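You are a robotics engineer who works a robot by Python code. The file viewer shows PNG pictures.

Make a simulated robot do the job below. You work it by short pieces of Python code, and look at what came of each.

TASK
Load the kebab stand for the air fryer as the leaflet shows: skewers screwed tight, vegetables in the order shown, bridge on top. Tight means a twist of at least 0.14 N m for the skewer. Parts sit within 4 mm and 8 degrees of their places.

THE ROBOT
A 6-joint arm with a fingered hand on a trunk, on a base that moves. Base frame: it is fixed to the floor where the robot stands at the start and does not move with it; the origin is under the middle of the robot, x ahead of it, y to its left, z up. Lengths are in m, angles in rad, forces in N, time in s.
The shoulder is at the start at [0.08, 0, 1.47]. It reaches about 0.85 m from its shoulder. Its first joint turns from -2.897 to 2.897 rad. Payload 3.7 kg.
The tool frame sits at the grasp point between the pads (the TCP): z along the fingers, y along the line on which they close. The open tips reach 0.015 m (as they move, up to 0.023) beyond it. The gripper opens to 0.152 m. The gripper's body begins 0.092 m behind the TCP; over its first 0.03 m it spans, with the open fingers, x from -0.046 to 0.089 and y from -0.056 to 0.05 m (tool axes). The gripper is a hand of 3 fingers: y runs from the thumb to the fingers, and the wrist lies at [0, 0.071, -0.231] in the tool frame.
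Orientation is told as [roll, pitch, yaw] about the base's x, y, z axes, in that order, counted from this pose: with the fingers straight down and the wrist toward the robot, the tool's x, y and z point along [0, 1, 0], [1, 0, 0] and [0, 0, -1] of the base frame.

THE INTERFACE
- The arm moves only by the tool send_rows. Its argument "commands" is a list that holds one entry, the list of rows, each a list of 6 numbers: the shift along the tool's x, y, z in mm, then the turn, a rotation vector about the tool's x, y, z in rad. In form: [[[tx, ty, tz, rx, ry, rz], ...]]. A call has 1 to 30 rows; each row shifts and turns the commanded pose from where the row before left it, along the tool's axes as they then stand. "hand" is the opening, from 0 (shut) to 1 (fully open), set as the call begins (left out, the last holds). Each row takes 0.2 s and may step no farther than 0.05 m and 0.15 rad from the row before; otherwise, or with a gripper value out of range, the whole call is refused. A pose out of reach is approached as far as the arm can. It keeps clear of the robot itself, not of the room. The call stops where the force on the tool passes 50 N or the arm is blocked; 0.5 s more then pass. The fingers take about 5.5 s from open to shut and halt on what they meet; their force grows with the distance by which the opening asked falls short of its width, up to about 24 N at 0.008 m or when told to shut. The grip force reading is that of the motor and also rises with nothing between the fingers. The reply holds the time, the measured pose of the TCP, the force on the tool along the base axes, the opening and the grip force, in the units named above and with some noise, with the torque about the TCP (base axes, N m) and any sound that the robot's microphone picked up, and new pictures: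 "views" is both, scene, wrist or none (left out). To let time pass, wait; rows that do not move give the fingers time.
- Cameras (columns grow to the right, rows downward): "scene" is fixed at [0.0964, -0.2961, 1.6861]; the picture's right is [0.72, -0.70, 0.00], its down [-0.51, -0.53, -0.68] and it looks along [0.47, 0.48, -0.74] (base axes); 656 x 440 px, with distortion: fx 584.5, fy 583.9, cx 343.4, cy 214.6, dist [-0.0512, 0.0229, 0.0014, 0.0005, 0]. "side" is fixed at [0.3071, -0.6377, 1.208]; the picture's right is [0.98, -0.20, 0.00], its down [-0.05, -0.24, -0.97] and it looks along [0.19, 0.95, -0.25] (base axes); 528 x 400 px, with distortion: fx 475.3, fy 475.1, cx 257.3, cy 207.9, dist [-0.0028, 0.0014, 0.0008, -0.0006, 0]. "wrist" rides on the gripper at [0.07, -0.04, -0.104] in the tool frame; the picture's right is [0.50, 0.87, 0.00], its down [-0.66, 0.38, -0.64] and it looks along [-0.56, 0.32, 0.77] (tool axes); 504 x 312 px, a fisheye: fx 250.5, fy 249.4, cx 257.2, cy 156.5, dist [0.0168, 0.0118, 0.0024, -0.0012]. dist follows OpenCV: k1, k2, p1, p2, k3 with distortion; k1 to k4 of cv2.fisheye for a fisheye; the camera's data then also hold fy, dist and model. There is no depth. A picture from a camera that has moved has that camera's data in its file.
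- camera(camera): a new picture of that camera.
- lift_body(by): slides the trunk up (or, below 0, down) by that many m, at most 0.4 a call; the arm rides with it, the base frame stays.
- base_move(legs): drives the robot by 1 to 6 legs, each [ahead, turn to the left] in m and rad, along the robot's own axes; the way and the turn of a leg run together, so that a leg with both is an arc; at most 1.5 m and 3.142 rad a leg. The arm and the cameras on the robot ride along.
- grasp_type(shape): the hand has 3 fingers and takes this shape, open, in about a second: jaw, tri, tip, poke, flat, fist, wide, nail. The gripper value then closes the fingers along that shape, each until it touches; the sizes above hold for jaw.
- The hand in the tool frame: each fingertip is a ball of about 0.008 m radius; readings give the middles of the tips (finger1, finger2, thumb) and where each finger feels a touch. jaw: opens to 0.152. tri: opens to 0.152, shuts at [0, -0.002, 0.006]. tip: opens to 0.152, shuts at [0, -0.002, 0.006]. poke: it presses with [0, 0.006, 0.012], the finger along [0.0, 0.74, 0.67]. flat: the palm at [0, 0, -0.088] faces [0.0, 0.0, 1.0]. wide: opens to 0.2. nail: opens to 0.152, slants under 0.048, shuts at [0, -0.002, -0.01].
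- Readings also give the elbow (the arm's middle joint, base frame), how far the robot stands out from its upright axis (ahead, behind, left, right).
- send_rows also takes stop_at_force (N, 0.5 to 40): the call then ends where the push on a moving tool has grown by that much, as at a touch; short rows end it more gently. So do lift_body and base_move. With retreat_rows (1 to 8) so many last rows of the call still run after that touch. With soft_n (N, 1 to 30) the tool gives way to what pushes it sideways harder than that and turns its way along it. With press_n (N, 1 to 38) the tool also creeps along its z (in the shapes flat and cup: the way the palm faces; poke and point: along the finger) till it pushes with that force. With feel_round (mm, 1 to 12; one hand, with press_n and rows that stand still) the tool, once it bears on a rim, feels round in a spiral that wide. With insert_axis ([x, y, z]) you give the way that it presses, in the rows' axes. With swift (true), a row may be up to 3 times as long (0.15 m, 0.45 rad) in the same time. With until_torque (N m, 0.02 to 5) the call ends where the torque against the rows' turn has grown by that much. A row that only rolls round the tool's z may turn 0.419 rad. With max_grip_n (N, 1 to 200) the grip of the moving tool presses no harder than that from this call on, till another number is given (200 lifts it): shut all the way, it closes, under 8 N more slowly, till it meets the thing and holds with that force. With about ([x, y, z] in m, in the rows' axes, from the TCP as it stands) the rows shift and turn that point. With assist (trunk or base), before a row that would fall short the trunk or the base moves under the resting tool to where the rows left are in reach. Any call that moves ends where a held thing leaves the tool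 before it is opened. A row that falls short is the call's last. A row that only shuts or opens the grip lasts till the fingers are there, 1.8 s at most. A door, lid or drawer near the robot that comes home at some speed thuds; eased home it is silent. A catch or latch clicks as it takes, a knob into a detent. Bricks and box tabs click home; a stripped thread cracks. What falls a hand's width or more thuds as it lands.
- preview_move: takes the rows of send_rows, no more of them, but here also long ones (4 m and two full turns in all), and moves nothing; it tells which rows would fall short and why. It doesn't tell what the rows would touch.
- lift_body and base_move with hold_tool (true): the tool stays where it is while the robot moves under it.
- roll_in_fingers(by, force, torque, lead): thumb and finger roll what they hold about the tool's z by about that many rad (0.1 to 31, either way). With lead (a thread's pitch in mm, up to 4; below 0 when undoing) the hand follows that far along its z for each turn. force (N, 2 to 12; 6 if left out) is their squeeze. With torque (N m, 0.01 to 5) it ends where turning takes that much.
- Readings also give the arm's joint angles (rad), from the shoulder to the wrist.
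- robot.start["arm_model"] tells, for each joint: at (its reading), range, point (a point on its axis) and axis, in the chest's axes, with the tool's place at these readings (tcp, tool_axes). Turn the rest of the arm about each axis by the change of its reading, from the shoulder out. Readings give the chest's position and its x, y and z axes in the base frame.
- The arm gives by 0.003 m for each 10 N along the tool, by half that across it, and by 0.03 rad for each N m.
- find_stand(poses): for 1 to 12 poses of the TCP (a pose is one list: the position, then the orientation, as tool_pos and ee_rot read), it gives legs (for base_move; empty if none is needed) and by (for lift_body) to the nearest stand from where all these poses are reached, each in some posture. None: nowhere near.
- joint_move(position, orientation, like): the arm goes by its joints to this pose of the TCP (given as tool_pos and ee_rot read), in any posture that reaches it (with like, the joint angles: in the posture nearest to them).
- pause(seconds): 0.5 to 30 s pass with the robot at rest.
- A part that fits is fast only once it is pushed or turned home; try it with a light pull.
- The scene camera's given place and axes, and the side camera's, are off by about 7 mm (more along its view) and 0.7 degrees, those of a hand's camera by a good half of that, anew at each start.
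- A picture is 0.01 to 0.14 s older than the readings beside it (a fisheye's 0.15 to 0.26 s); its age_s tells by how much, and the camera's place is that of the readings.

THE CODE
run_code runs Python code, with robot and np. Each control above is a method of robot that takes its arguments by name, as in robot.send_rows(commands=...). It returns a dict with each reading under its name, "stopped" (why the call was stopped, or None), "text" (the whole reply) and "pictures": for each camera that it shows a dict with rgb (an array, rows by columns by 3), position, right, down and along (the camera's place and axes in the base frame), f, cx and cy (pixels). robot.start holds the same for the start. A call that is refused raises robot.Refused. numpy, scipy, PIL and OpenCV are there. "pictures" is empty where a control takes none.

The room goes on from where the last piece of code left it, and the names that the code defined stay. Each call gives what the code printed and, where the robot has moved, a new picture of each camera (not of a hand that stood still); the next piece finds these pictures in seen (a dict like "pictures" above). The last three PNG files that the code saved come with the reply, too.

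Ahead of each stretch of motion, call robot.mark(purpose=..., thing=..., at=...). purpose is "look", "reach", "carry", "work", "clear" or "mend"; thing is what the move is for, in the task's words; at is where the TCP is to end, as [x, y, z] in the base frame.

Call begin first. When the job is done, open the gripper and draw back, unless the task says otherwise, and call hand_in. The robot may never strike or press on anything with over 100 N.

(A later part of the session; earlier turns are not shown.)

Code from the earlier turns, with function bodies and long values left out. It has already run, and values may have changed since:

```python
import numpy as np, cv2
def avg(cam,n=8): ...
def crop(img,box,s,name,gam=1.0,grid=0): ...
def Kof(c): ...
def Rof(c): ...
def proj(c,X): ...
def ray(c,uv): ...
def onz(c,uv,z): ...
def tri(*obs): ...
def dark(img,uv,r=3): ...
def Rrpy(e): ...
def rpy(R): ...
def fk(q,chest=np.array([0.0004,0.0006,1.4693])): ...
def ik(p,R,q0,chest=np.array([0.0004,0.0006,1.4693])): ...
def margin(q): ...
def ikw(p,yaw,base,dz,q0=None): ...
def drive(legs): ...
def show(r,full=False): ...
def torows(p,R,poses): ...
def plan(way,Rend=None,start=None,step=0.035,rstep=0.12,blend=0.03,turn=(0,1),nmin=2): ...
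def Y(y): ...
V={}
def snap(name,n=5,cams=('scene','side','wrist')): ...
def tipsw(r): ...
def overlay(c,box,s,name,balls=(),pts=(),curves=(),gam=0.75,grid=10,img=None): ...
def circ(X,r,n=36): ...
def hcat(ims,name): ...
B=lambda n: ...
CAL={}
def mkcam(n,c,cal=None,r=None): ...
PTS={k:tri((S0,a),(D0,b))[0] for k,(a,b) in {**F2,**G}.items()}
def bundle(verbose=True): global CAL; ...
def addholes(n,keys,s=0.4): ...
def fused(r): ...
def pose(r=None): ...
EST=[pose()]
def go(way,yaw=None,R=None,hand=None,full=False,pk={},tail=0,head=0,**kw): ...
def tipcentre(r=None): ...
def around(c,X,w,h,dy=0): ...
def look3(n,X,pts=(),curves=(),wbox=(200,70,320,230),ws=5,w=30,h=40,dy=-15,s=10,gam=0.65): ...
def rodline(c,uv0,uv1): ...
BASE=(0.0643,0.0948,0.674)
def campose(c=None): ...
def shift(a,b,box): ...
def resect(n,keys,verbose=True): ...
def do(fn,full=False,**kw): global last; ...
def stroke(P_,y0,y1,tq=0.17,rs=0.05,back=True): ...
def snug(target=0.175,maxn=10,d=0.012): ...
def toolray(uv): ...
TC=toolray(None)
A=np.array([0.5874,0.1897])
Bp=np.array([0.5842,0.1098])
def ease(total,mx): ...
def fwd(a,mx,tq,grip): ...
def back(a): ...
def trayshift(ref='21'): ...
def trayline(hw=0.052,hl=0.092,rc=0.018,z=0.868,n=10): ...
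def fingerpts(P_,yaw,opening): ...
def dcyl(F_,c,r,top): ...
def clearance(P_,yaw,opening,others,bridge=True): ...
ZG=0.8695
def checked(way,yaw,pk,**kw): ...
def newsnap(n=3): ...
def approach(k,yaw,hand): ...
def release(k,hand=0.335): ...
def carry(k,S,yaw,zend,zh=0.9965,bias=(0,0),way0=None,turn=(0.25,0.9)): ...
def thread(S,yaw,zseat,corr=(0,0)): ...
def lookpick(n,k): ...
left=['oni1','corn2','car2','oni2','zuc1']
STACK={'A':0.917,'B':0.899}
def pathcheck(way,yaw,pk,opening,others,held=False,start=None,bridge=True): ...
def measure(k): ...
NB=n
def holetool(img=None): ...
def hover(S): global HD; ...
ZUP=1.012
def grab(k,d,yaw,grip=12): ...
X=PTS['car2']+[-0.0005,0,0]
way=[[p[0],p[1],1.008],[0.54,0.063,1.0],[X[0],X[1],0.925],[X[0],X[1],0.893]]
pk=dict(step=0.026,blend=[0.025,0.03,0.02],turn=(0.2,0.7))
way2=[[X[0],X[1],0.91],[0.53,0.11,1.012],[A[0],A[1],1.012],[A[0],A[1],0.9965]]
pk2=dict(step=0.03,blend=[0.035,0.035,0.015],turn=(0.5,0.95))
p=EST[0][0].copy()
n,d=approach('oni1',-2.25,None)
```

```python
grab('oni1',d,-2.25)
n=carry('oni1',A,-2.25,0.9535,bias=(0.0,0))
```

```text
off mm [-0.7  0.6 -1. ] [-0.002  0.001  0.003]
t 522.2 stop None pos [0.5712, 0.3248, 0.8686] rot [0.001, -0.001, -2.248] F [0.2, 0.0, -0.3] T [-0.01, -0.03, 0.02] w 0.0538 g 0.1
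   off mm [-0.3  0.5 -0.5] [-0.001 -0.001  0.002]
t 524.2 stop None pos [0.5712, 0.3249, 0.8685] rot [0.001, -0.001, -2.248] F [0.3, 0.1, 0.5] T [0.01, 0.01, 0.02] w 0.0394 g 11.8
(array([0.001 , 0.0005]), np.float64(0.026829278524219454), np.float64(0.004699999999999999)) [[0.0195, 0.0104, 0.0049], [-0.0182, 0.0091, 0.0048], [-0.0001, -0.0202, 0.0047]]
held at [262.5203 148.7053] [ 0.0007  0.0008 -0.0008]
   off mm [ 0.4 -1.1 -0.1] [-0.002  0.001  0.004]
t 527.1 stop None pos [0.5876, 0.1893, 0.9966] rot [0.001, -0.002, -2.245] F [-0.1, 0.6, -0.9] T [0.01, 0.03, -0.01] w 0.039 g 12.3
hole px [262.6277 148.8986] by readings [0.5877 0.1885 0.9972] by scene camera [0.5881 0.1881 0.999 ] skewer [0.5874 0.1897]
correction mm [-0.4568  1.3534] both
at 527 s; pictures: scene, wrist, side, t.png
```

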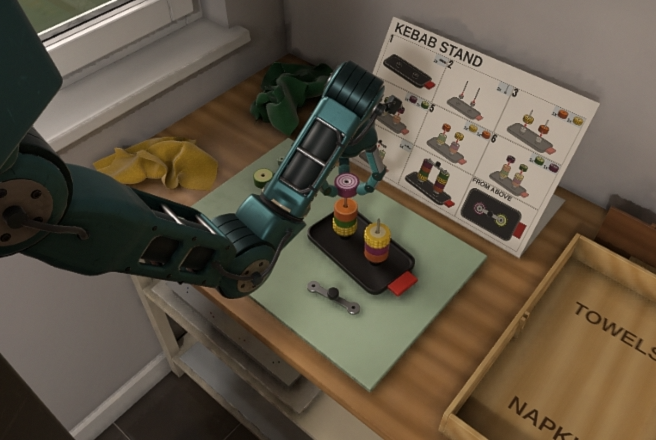

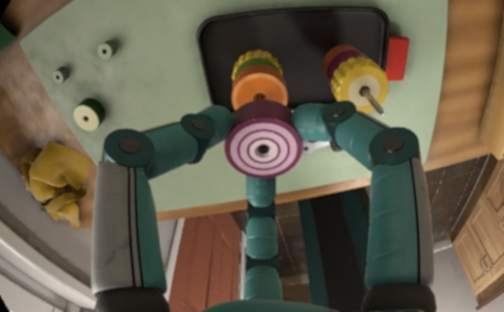

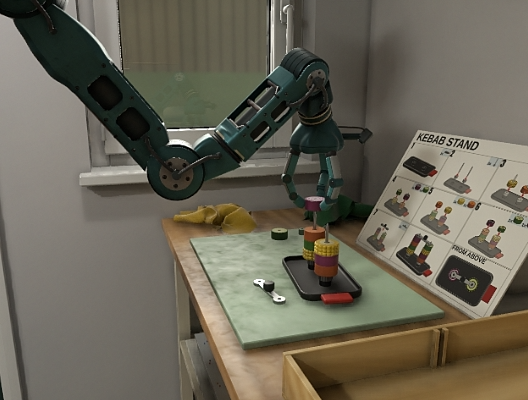

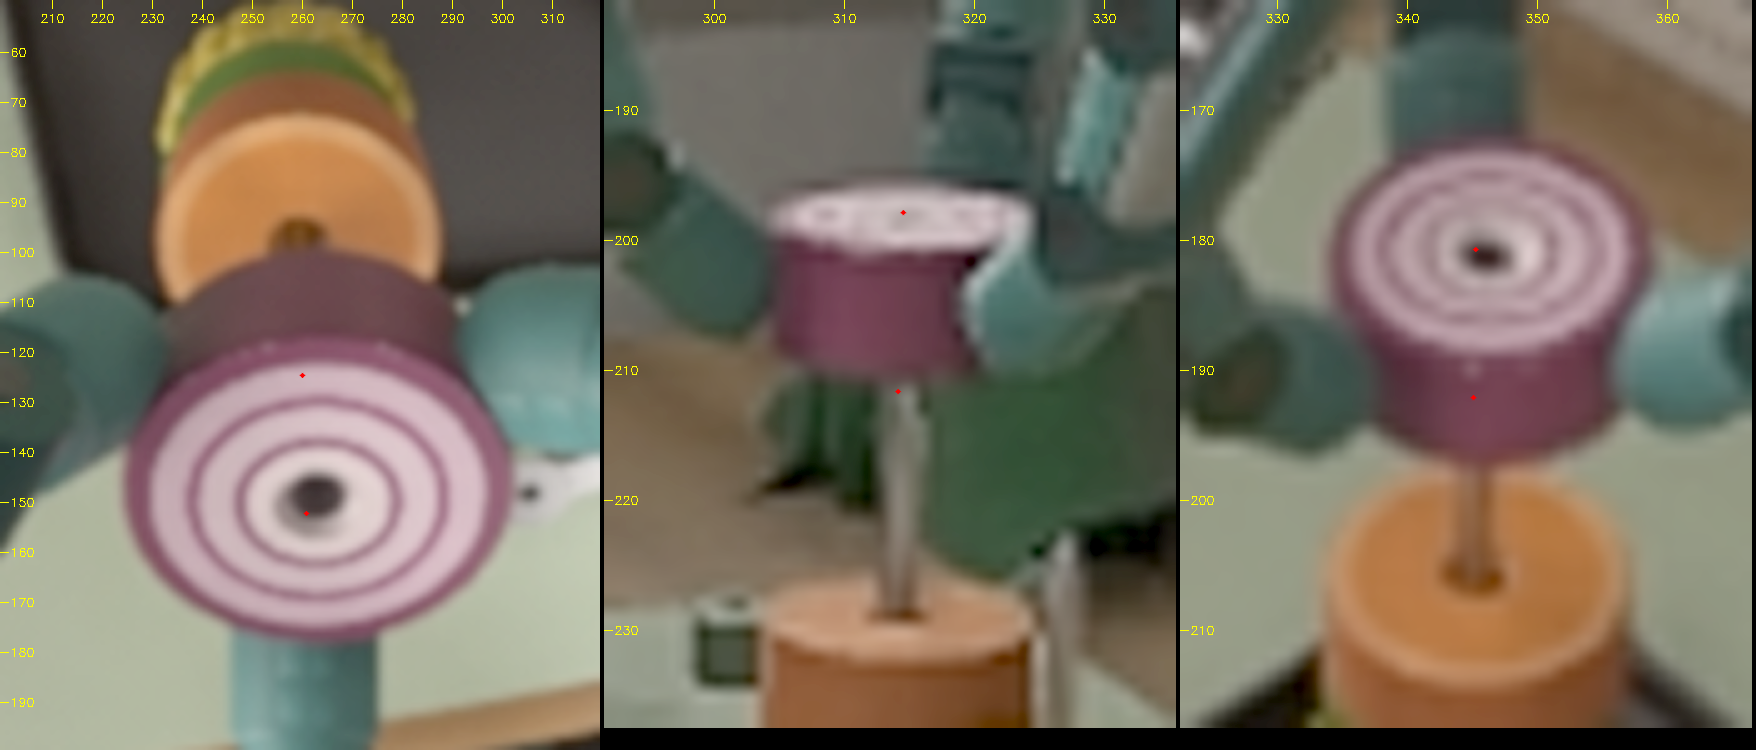

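```python
thread(A,-2.25,0.9535,(-0.0001,0.0013))
release('oni1',0.345); left.remove('oni1'); STACK['A']=0.955
p=EST[0][0].copy(); X=PTS['zuc1']+[0.0002,-0.0003,0]
way=[[p[0],p[1],1.01],[0.583,0.27,1.005],[X[0],X[1],0.935],[X[0],X[1],0.893]]; pk=dict(step=0.03,blend=[0.025,0.04,0.03],turn=(0.2,0.7))
pathcheck(way,-2.22,pk,0.053,left)
robot.mark(purpose='reach',thing='courgette slice',at=[float(X[0]),float(X[1]),ZG])
checked(way,-2.22,pk,tail=1)
n,d=measure('zuc1'); lookpick(n,'zuc1')
```

```text
off mm [-1.4 -0.1  0. ] [-0.001 -0.002  0.004]
t 530.9 stop stopped in row 15: the force on the tool changed by as much as was asked; the commanded pose now lies on the row's line, as far along as the tool got pos [0.5855, 0.1914, 0.9547] rot [0.001, 0.0, -2.245] F [0.6, 0.4, 1.1] T [0.0, -0.01, -0.01] w 0.0396 g 12.7
end z 0.9549901954617736 expected 0.9535 tray [-0.03 -0.2 ]
   off mm [-0.6  0.4 -0.7] [-0.002  0.001  0.001]
t 532.2 stop None pos [0.5864, 0.1923, 0.9546] rot [0.001, -0.001, -2.249] F [0.4, 0.0, -0.4] T [0.01, 0.01, 0.0] w 0.0512 g 0.1
13 rows; q6 -1.833 {'zuc1': 13, 'rodA': 21, 'stA': 3, 'rodB': 28, 'stB': 25}
   off mm [ 0.8  0.6 -0.5] [-0.001 -0.002 -0.   ]
t 535.3 stop None pos [0.5744, 0.4077, 0.8921] rot [0.002, 0.0, -2.221] F [0.2, 0.8, -0.2] T [-0.01, 0.02, -0.02] w 0.0512 g 0.1
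hole px [261.1501 127.6647] pred [260.7855 126.8154] in tool [-0.0016  0.0017  0.0237] world offset [-0.0023  0.0003 -0.0237]
at 535 s; pictures: scene, wrist, side, t.png
```

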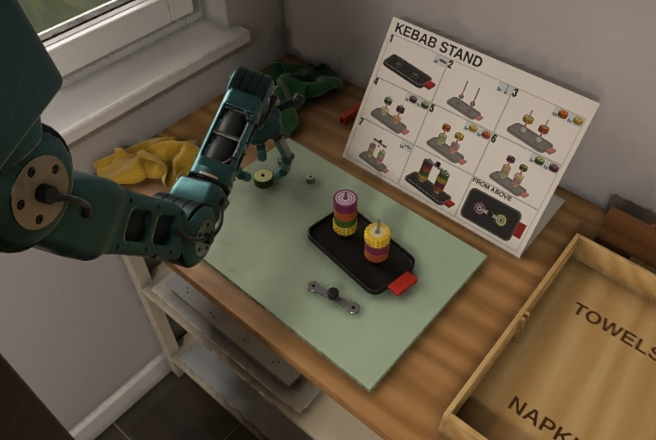

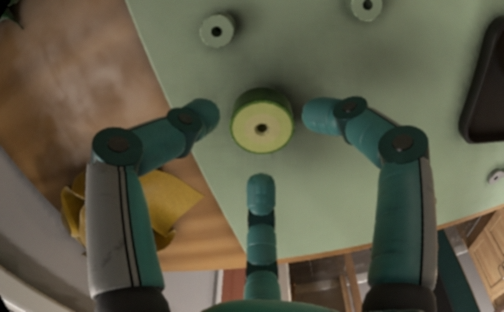

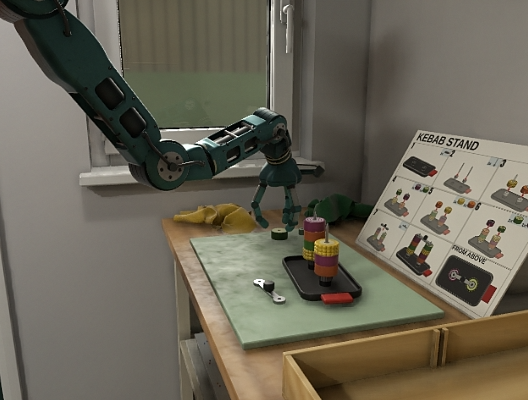

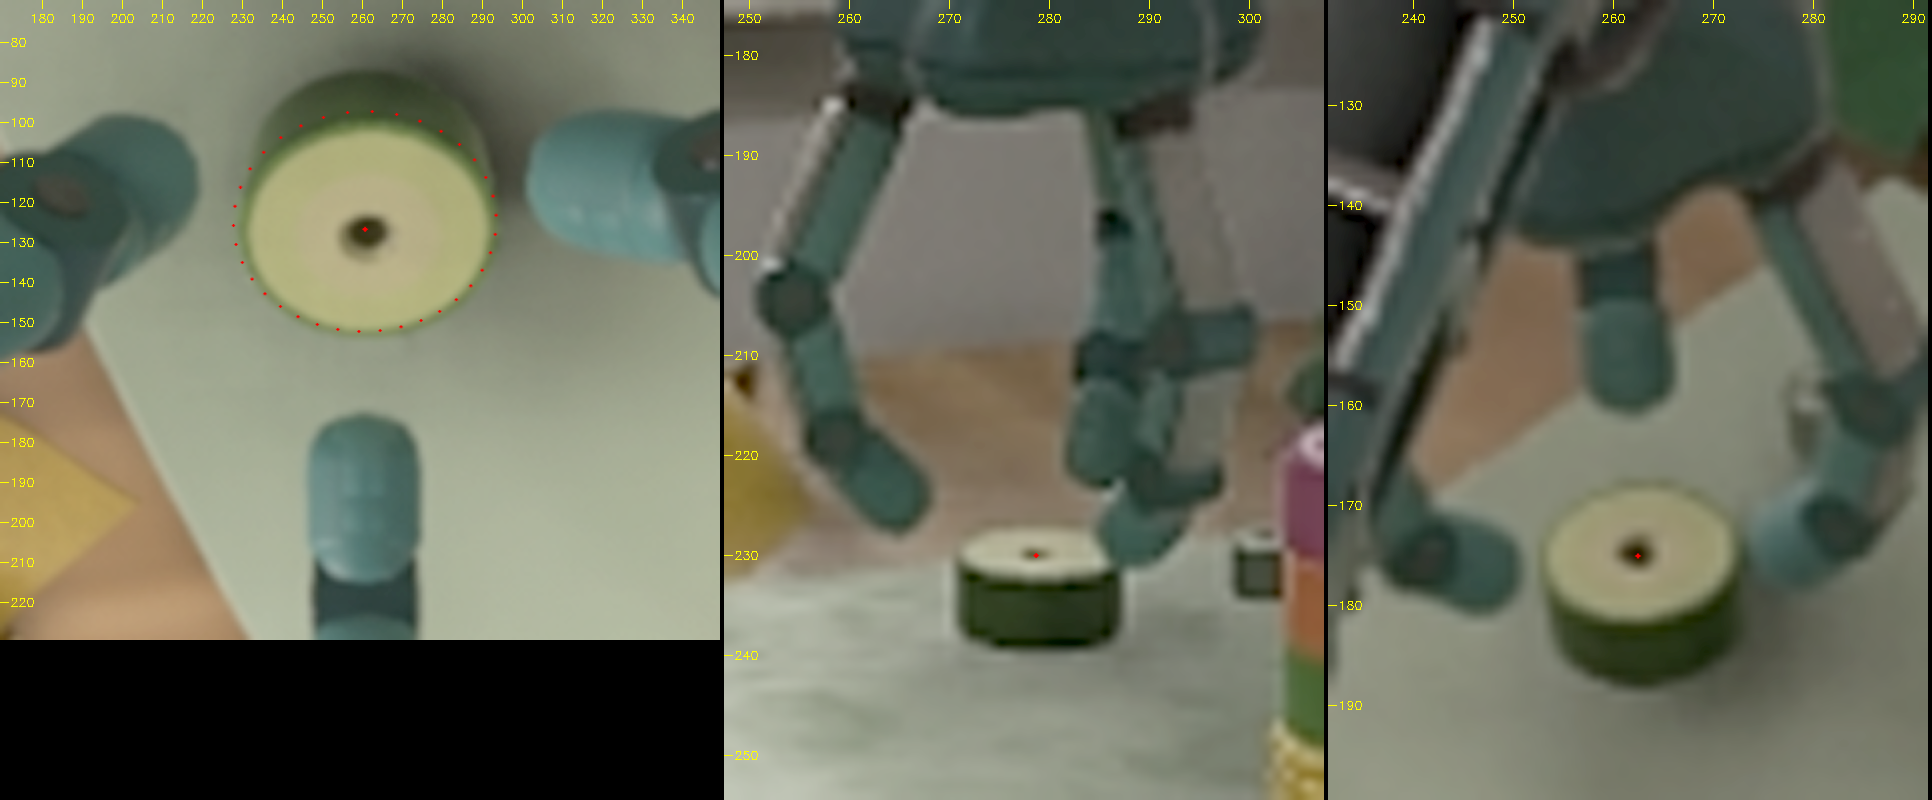

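```python
grab('zuc1',d*0.8,-2.22)
p=EST[0][0].copy()
w0=[[p[0],p[1],0.92],[0.579,0.28,1.014]]
pathcheck(w0+[[Bp[0],Bp[1],ZUP],[Bp[0],Bp[1],0.9965]],-2.3,dict(step=0.03,blend=[0.035,0.035,0.015]),0.04,[],True)
n=carry('zuc1',Bp,-2.3,0.9545,way0=w0,bias=(-0.0003,0.0006))
```

```text
off mm [-0.8 -0.5  0.2] [-0.001 -0.001 -0.002]
t 537.1 stop None pos [0.5718, 0.4071, 0.8698] rot [0.002, 0.0, -2.223] F [0.3, -0.3, 0.6] T [0.03, -0.01, 0.0] w 0.0512 g 0.0
   off mm [-0.4 -0.2  0. ] [-0.001 -0.001 -0.001]
t 538.9 stop None pos [0.5719, 0.4072, 0.8697] rot [0.002, 0.0, -2.223] F [-0.3, 0.3, -0.5] T [0.02, -0.01, -0.03] w 0.0337 g 8.9
(array([0.0003, 0.0016]), np.float64(0.025355304476435973), np.float64(0.005533333333333334)) [[0.0179, 0.0096, 0.0057], [-0.018, 0.0098, 0.0045], [-0.0002, -0.0174, 0.0064]]
15 rows; q6 -1.896 {'rodA': 25, 'heldA': 21, 'rodB': 23, 'heldB': 17}
held at [263.05   151.4474] [-0.0008  0.002  -0.0008]
   off mm [-1.  -0.6 -0.2] [ 0.004  0.001 -0.003]
t 542.9 stop None pos [0.5848, 0.1104, 0.996] rot [-0.003, 0.003, -2.303] F [0.3, -0.4, -0.6] T [0.02, -0.03, -0.04] w 0.0334 g 8.1
hole px [263.3913 151.5276] by readings [0.5828 0.1096 0.9971] by scene camera [0.5844 0.1095 0.9989] skewer [0.5842 0.1098]
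correction mm [0.7913 0.202 ] both
at 543 s; pictures: scene, wrist, side, t.png
```

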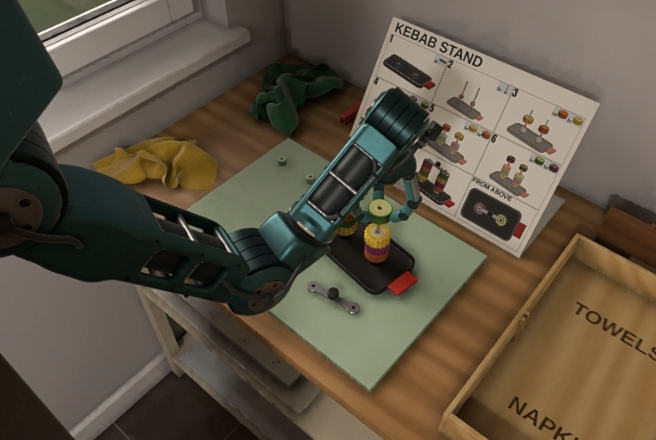

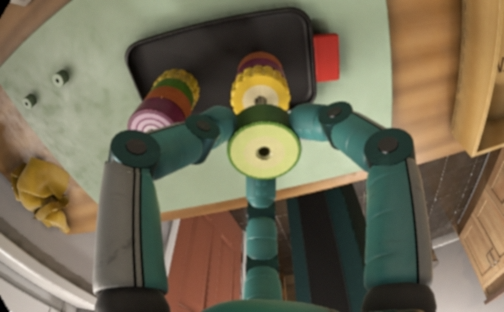

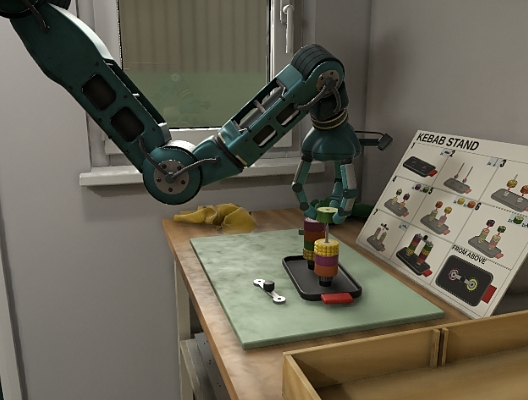

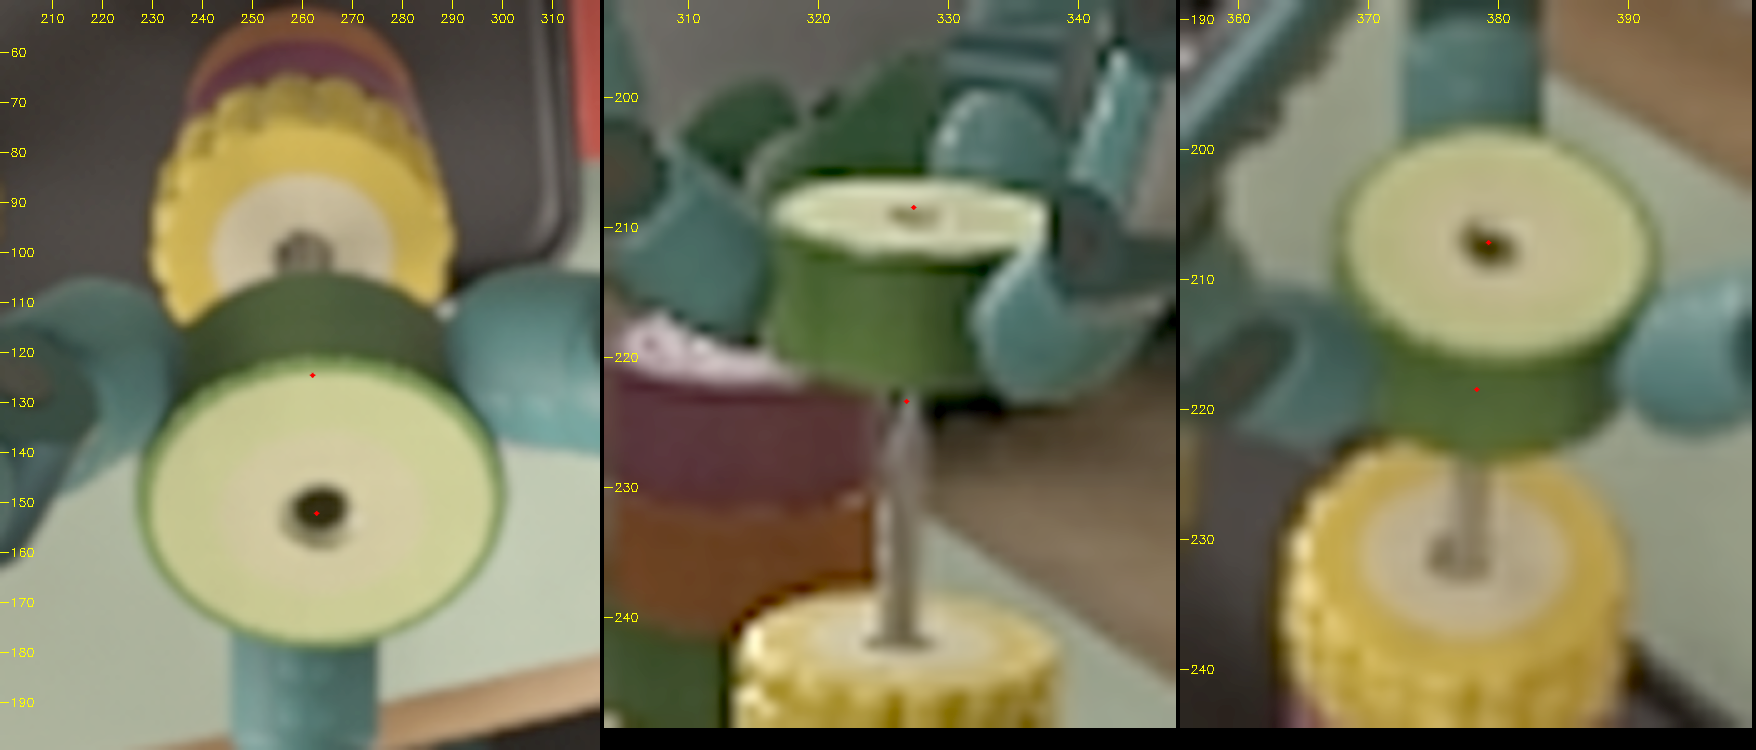

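```python
thread(Bp,-2.3,0.9548,(0.0003,0.0004))
release('zuc1',0.335); left.remove('zuc1'); STACK['B']=0.957; STACK['A']=0.957
c=resect(NB,['brA','brB','car2','oni2']); cs,cc=mkcam('18','side'),mkcam('18','scene')
Xk,e=tri((c,(267.3,37.8)),(cs,(268.5,281.7)),(cc,(332.7,292.0))); print('knob top',Xk,e,(PTS['brA']+PTS['brB'])/2)
u=PTS['brA']-PTS['brB']; print('bridge dir',np.degrees(np.arctan2(u[1],u[0])),np.linalg.norm(u),'skewers',np.degrees(np.arctan2(*(A-Bp)[::-1])),np.linalg.norm(A-Bp))
M=(PTS['brA']+PTS['brB'])/2
cv_=[circ([M[0],M[1],Xk[2]],0.009,24),circ(PTS['brA'],0.01,24),circ(PTS['brB'],0.01,24),circ(PTS['brA'],0.0025,10),circ(PTS['brB'],0.0025,10)]
overlay(c,(170,0,370,85),8,'a.png',curves=cv_,gam=0.6)
hcat([overlay(cs,(245,270,295,310),14,'t.png',curves=cv_[:3]),overlay(cc,(300,275,365,320),13,'t.png',curves=cv_[:3])],'t.png')
```

```text
off mm [-0.2 -0.5  0. ] [ 0.006 -0.001 -0.003]
t 546.5 stop stopped in row 15: the force on the tool changed by as much as was asked; the commanded pose now lies on the row's line, as far along as the tool got pos [0.5856, 0.1108, 0.9534] rot [-0.003, 0.005, -2.303] F [0.3, -0.4, 1.3] T [-0.01, -0.02, -0.02] w 0.0338 g 12.2
end z 0.9539725960374756 expected 0.9548 tray [-0.07 -0.14]
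   off mm [ 0.1  0.1 -0.5] [ 0.004  0.001 -0.001]
t 547.6 stop None pos [0.5859, 0.1115, 0.9535] rot [-0.005, 0.005, -2.303] F [-0.1, -0.5, -0.2] T [-0.02, -0.01, 0.01] w 0.0505 g 0.0
resect 40 [ 0.0021 -0.0001  0.001  -0.0002 -0.     -0.001 ] [ 0.1 -0.4 -0.2 -0.5 -0.1  0.3  0.   0.7]
knob top [0.4796 0.1084 0.8718] [array([ 0.74, -0.2 ]), array([-0.18,  0.21]), array([-0.08, -0.37])] [0.4803 0.1091 0.8576]
bridge dir 103.0113905824645 0.07981693421722112 skewers 87.70652617071354 0.0799640544244725
at 548 s; pictures: scene, wrist, side, a.png, t.png
```

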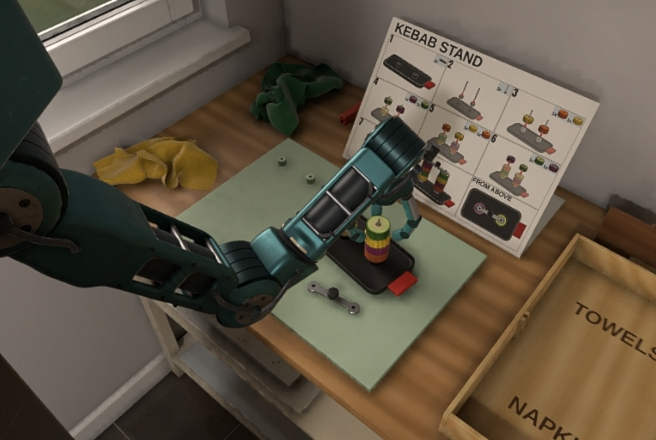

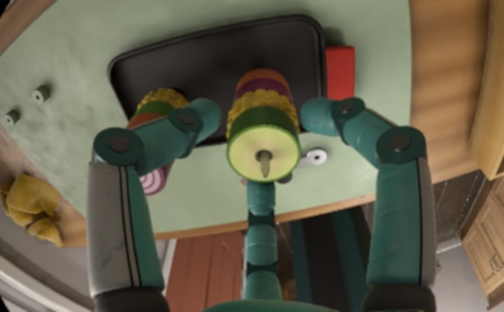

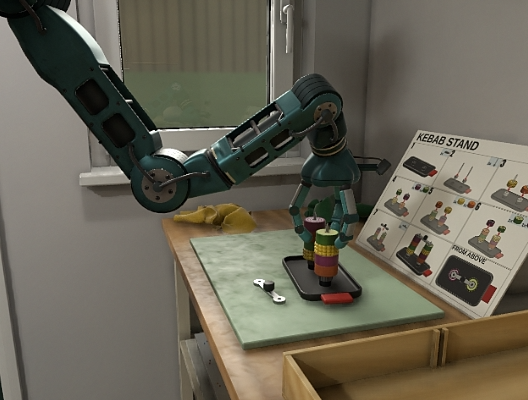

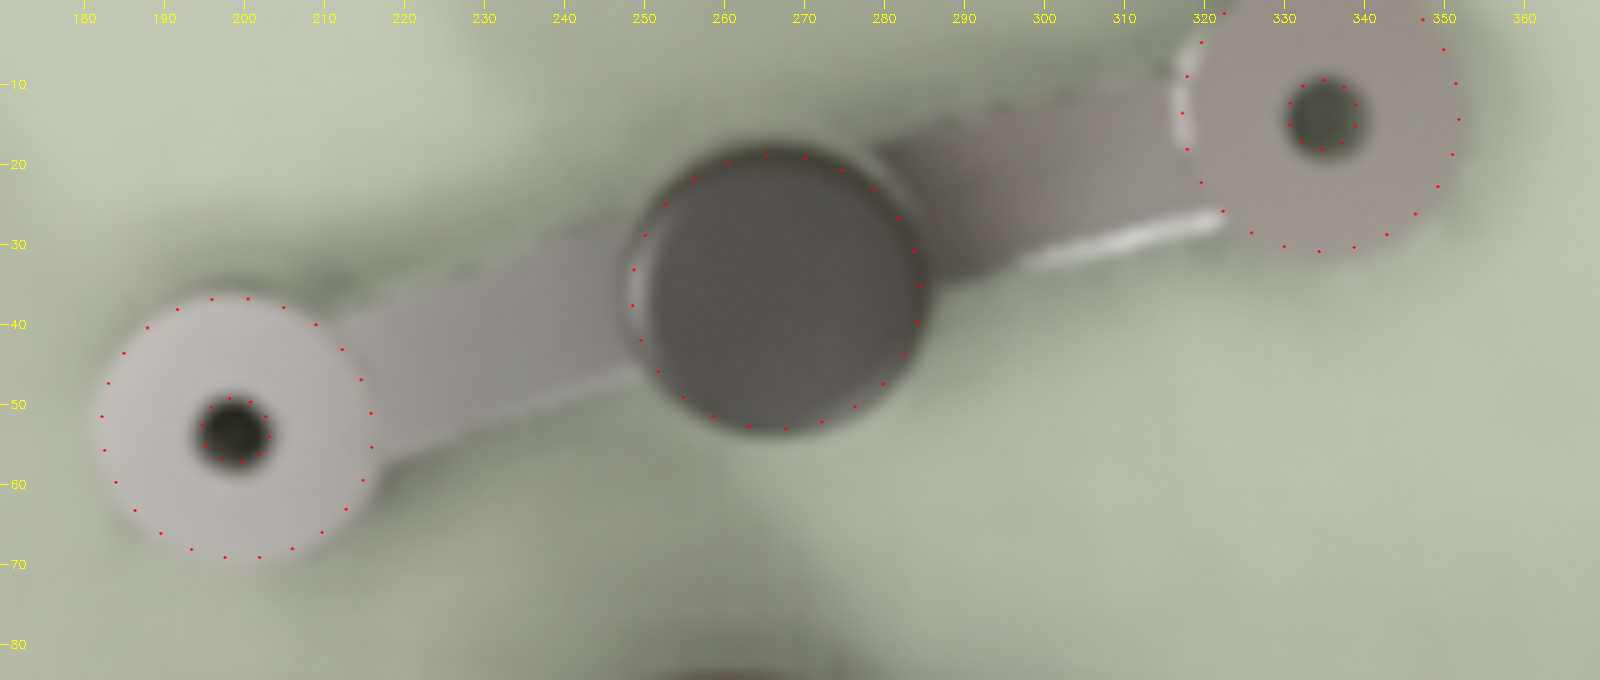

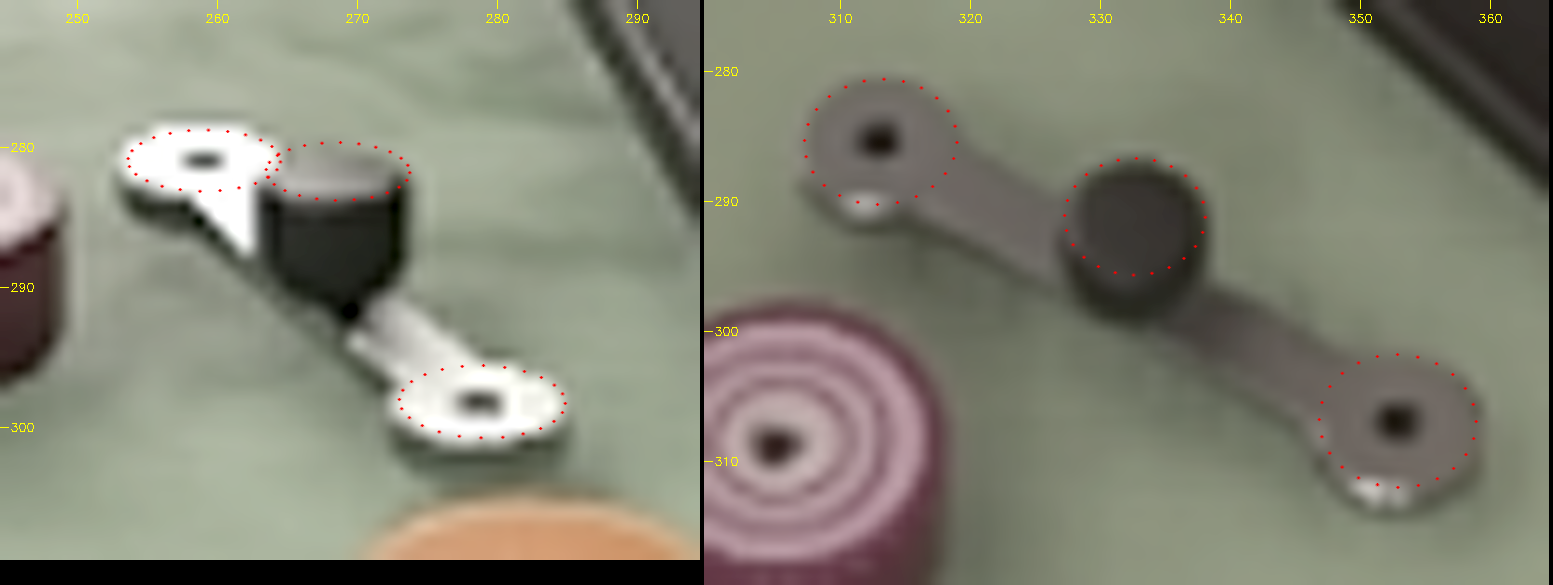

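```python
c=dict(TC); c['rgb']=V['6']['wrist']['rgb']; cv_=[]
for ang in (40,50,60,75,90):
    yaw_=np.radians(-92.3+ang-120); R=Y(yaw_)
    for s in (1,-1):
        cv_.append(circ(R.T@np.array([s*0.04*np.cos(np.radians(87.7)),s*0.04*np.sin(np.radians(87.7)),-0.0155]),0.003,16))
    print(ang,round(yaw_,2),[ (q.round(2)[[3,5,6]].tolist(),round(e,4)) for q,e in (ikw([0.586,0.15,1.012],yaw_,BASE,-0.1194),ikw([0.586,0.15,0.975],yaw_,BASE,-0.1194),ikw([0.48,0.109,0.873],yaw_+0.267,BASE,-0.1194))])
overlay(c,(160,50,360,200),6,'t.png',curves=cv_);
```

```text
40 -3.01 [([1.94, -1.74, 3.0], np.float64(0.0133)), ([1.89, -1.62, 3.0], np.float64(0.0094)), ([2.03, -1.47, 2.6], np.float64(0.0))]
50 -2.83 [([1.93, -1.76, 2.91], np.float64(0.0)), ([1.88, -1.64, 2.89], np.float64(0.0)), ([2.0, -1.55, 2.44], np.float64(0.0))]
60 -2.66 [([1.91, -1.78, 2.78], np.float64(0.0)), ([1.85, -1.67, 2.74], np.float64(0.0)), ([1.97, -1.63, 2.28], np.float64(0.0))]
75 -2.4 [([1.85, -1.85, 2.58], np.float64(0.0)), ([1.8, -1.75, 2.52], np.float64(0.0)), ([1.91, -1.77, 2.07], np.float64(0.0))]
90 -2.13 [([1.78, -1.93, 2.39], np.float64(0.0)), ([1.73, -1.84, 2.32], np.float64(0.0)), ([1.84, -1.91, 1.87], np.float64(0.0))]
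at 548 s; pictures: t.png
```

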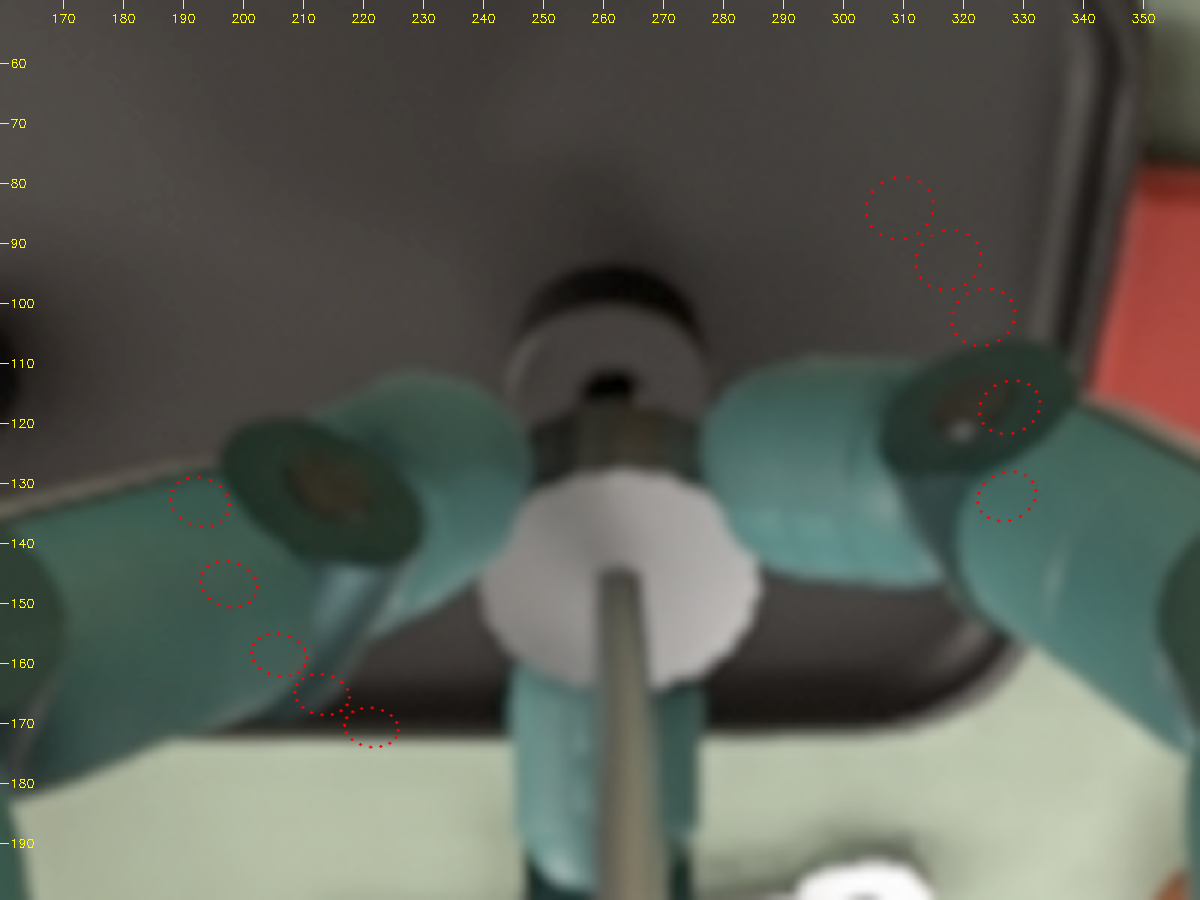

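```python
p=EST[0][0].copy(); X=np.array([M[0]-0.0003,M[1]]); YP=-2.56
robot.mark(purpose='reach',thing='bridge',at=[float(X[0]),float(X[1]),0.8733])
r=go([[p[0],p[1],0.978]],pk=dict(step=0.015)); assert r['stopped'] is None
way=[[p[0],p[1],1.006],[0.535,0.11,1.0],[X[0],X[1],0.93],[X[0],X[1],0.893]]; pk=dict(step=0.024,blend=[0.014,0.03,0.02],turn=(0.1,0.6))
pathcheck(way,YP,pk,0.033,[]); pathcheck(way,YP,pk,0.051,[])
checked(way,YP,pk,tail=1,hand=0.215)
n=newsnap(4); c=resect(n,['brB']); 
overlay(mkcam(n,'wrist',{k:v for k,v in CAL.items() if k[0]!='v'}),(170,40,360,190),7,'t.png',curves=[circ([M[0],M[1],0.8718],0.0095,24),circ(PTS['brA'],0.003,10),circ(PTS['brB'],0.003,10)]);
```

```text
off mm [ 0.  -0.1 -0. ] [ 0.003 -0.001  0.   ]
t 548.4 stop None pos [0.5856, 0.1111, 0.9773] rot [-0.004, 0.005, -2.301] F [0.0, -0.4, 0.0] T [0.01, -0.04, -0.01] w 0.0496 g 0.1
11 rows; q6 -1.906 {'rodB': 13, 'stB': 9, 'knob': 11}
11 rows; q6 -1.906 {'rodB': 22, 'stB': 12, 'knob': 18}
   off mm [-0.3 -0.3  0.1] [-0.004  0.003  0.002]
t 550.9 stop None pos [0.4796, 0.1088, 0.8928] rot [0.002, -0.004, -2.558] F [0.1, -0.6, -0.3] T [0.0, -0.01, 0.02] w 0.0316 g 0.0
resect 50 [ 0.001   0.     -0.0004  0.0001 -0.0001  0.0001] [-0.  -0.1]
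at 551 s; pictures: scene, wrist, side, t.png
```

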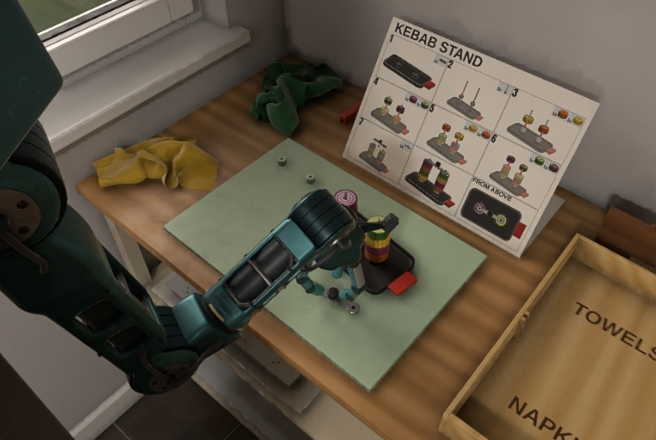

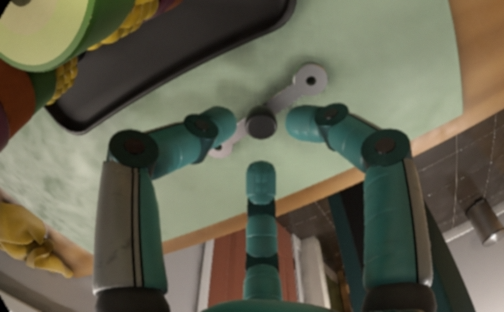

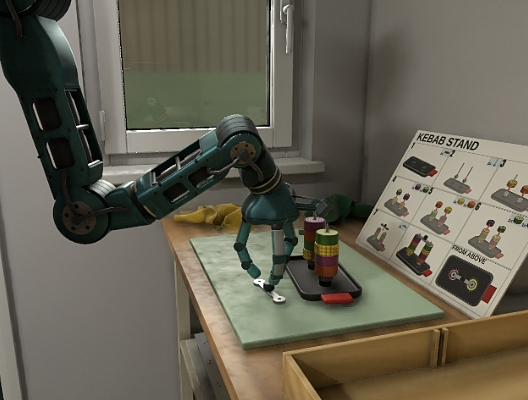

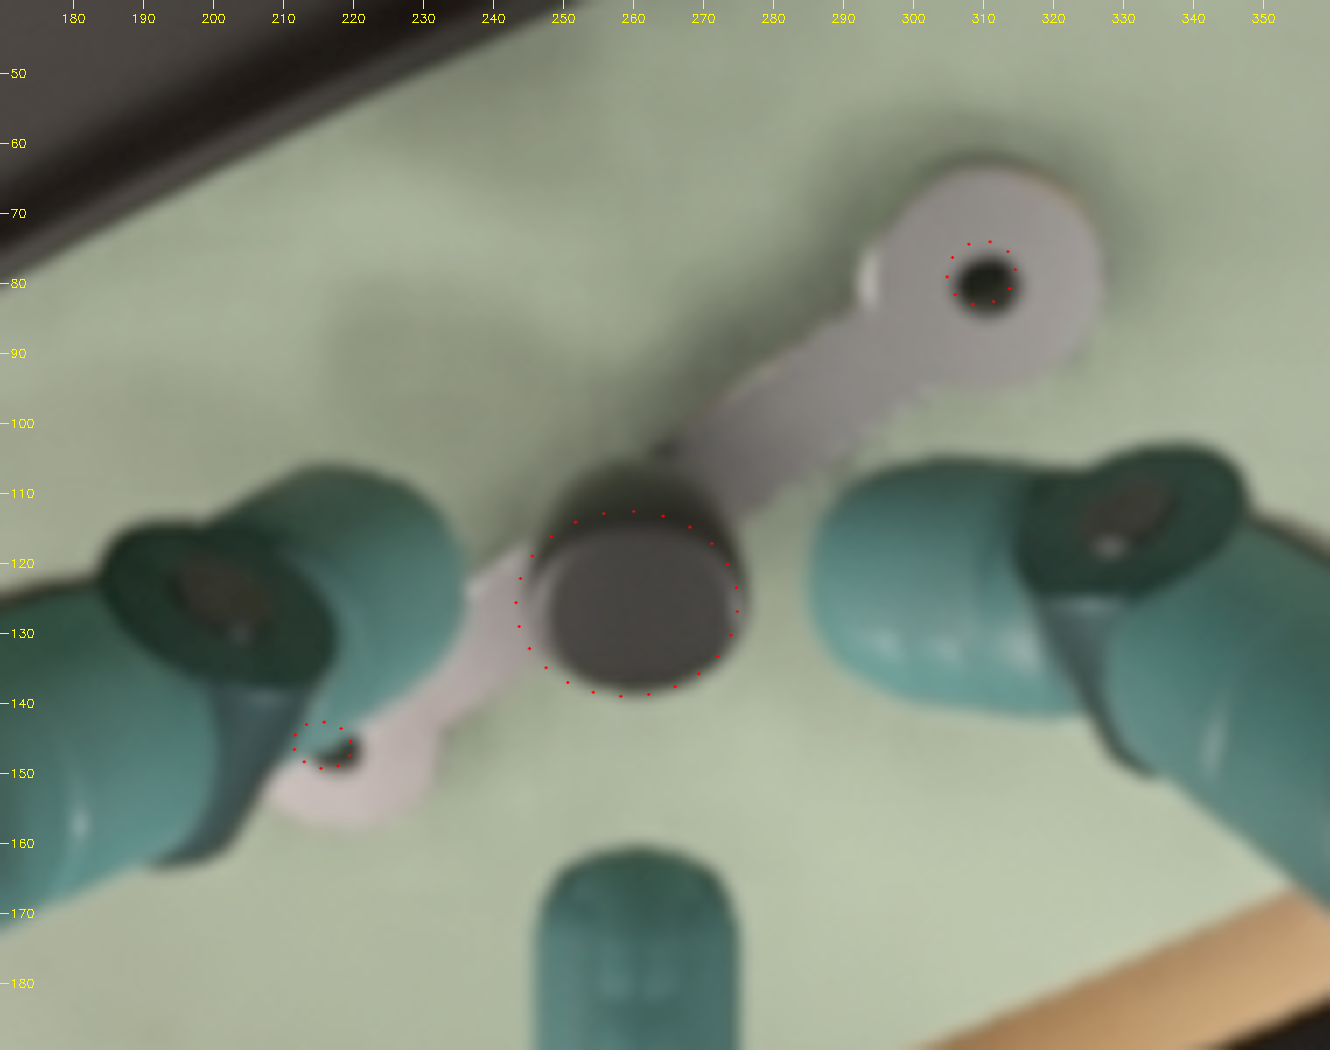

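```python
t=onz(TC,(260.4,126.7),pose()[0][2]-0.8718); d=pose()[1]@(t-[0.0004,0.0006,0]); print(t,d)
p=EST[0][0]+0.7*d
r=go([[p[0],p[1],0.885],[p[0],p[1],0.8733]],yaw=YP,pk=dict(step=0.004,blend=0.004),stop_at_force=4)
assert r['stopped'] is None and abs(r['tool_pos'][2]-0.8733)<0.002
n0=newsnap(3)
r=do('send_rows',commands=[[[0.]*6]*7],hand=0.0,max_grip_n=15,full=True)
n=newsnap(4)
hcat([crop(V[k]['wrist']['rgb'],(190,65,350,195),6,'t.png',0.7,10) for k in(n0,n)],'t.png')
```

```text
[0.0001 0.0001 0.0213] [ 0.0002  0.0004 -0.0213]
   off mm [-0.5 -0.2  1.4] [-0.004  0.002  0.002]
t 552.7 stop None pos [0.4795, 0.1093, 0.8748] rot [0.002, -0.004, -2.558] F [-0.2, 0.1, -0.2] T [-0.03, 0.0, -0.03] w 0.0316 g 0.0
   off mm [-0.2 -0.2  0.8] [-0.003  0.001  0.001]
clock: 555.1
tool_pos: [0.4795, 0.1093, 0.8746]
ee_rot: [0.002, -0.004, -2.558]
wrist_force: [-0.2, -0.1, -0.4]
mean force: [0.0, 0.07, 0.11]
ft_torque: [-0.01, 0.0, -0.02]
grip_width: 0.0152
grasp_force: 15.3
shape: tip
fingertips: [[0.0135, 0.0088, 0.0059], [-0.0132, 0.007, 0.0067], [0.0005, -0.0151, 0.0046]]
touch: [[0.0086, 0.0042, 0.007], [-0.0077, 0.005, 0.0065], [0.0014, -0.0081, 0.006]]
joint angles: [0.918, 0.065, 0.0, 2.0, 0.489, -1.552, 2.435]
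elbow: [0.1808, 0.1304, 1.0106]
joints allow a turn about the tool's z of: [0.524, -0.873]
trunk travel left (down, up): [-0.71, 0.13]
robot x, y, heading: [0.0647, 0.0929, 0.675]
stands out: [0.398, 0.268, 0.304, 0.347]
chest position: [0.0634, 0.0944, 1.3503]
chest axes: [[0.7812, 0.6243, -0.0001], [-0.6243, 0.7812, 0.0001], [0.0001, -0.0001, 1.0]]
at 555 s; pictures: scene, wrist, side, t.png
```

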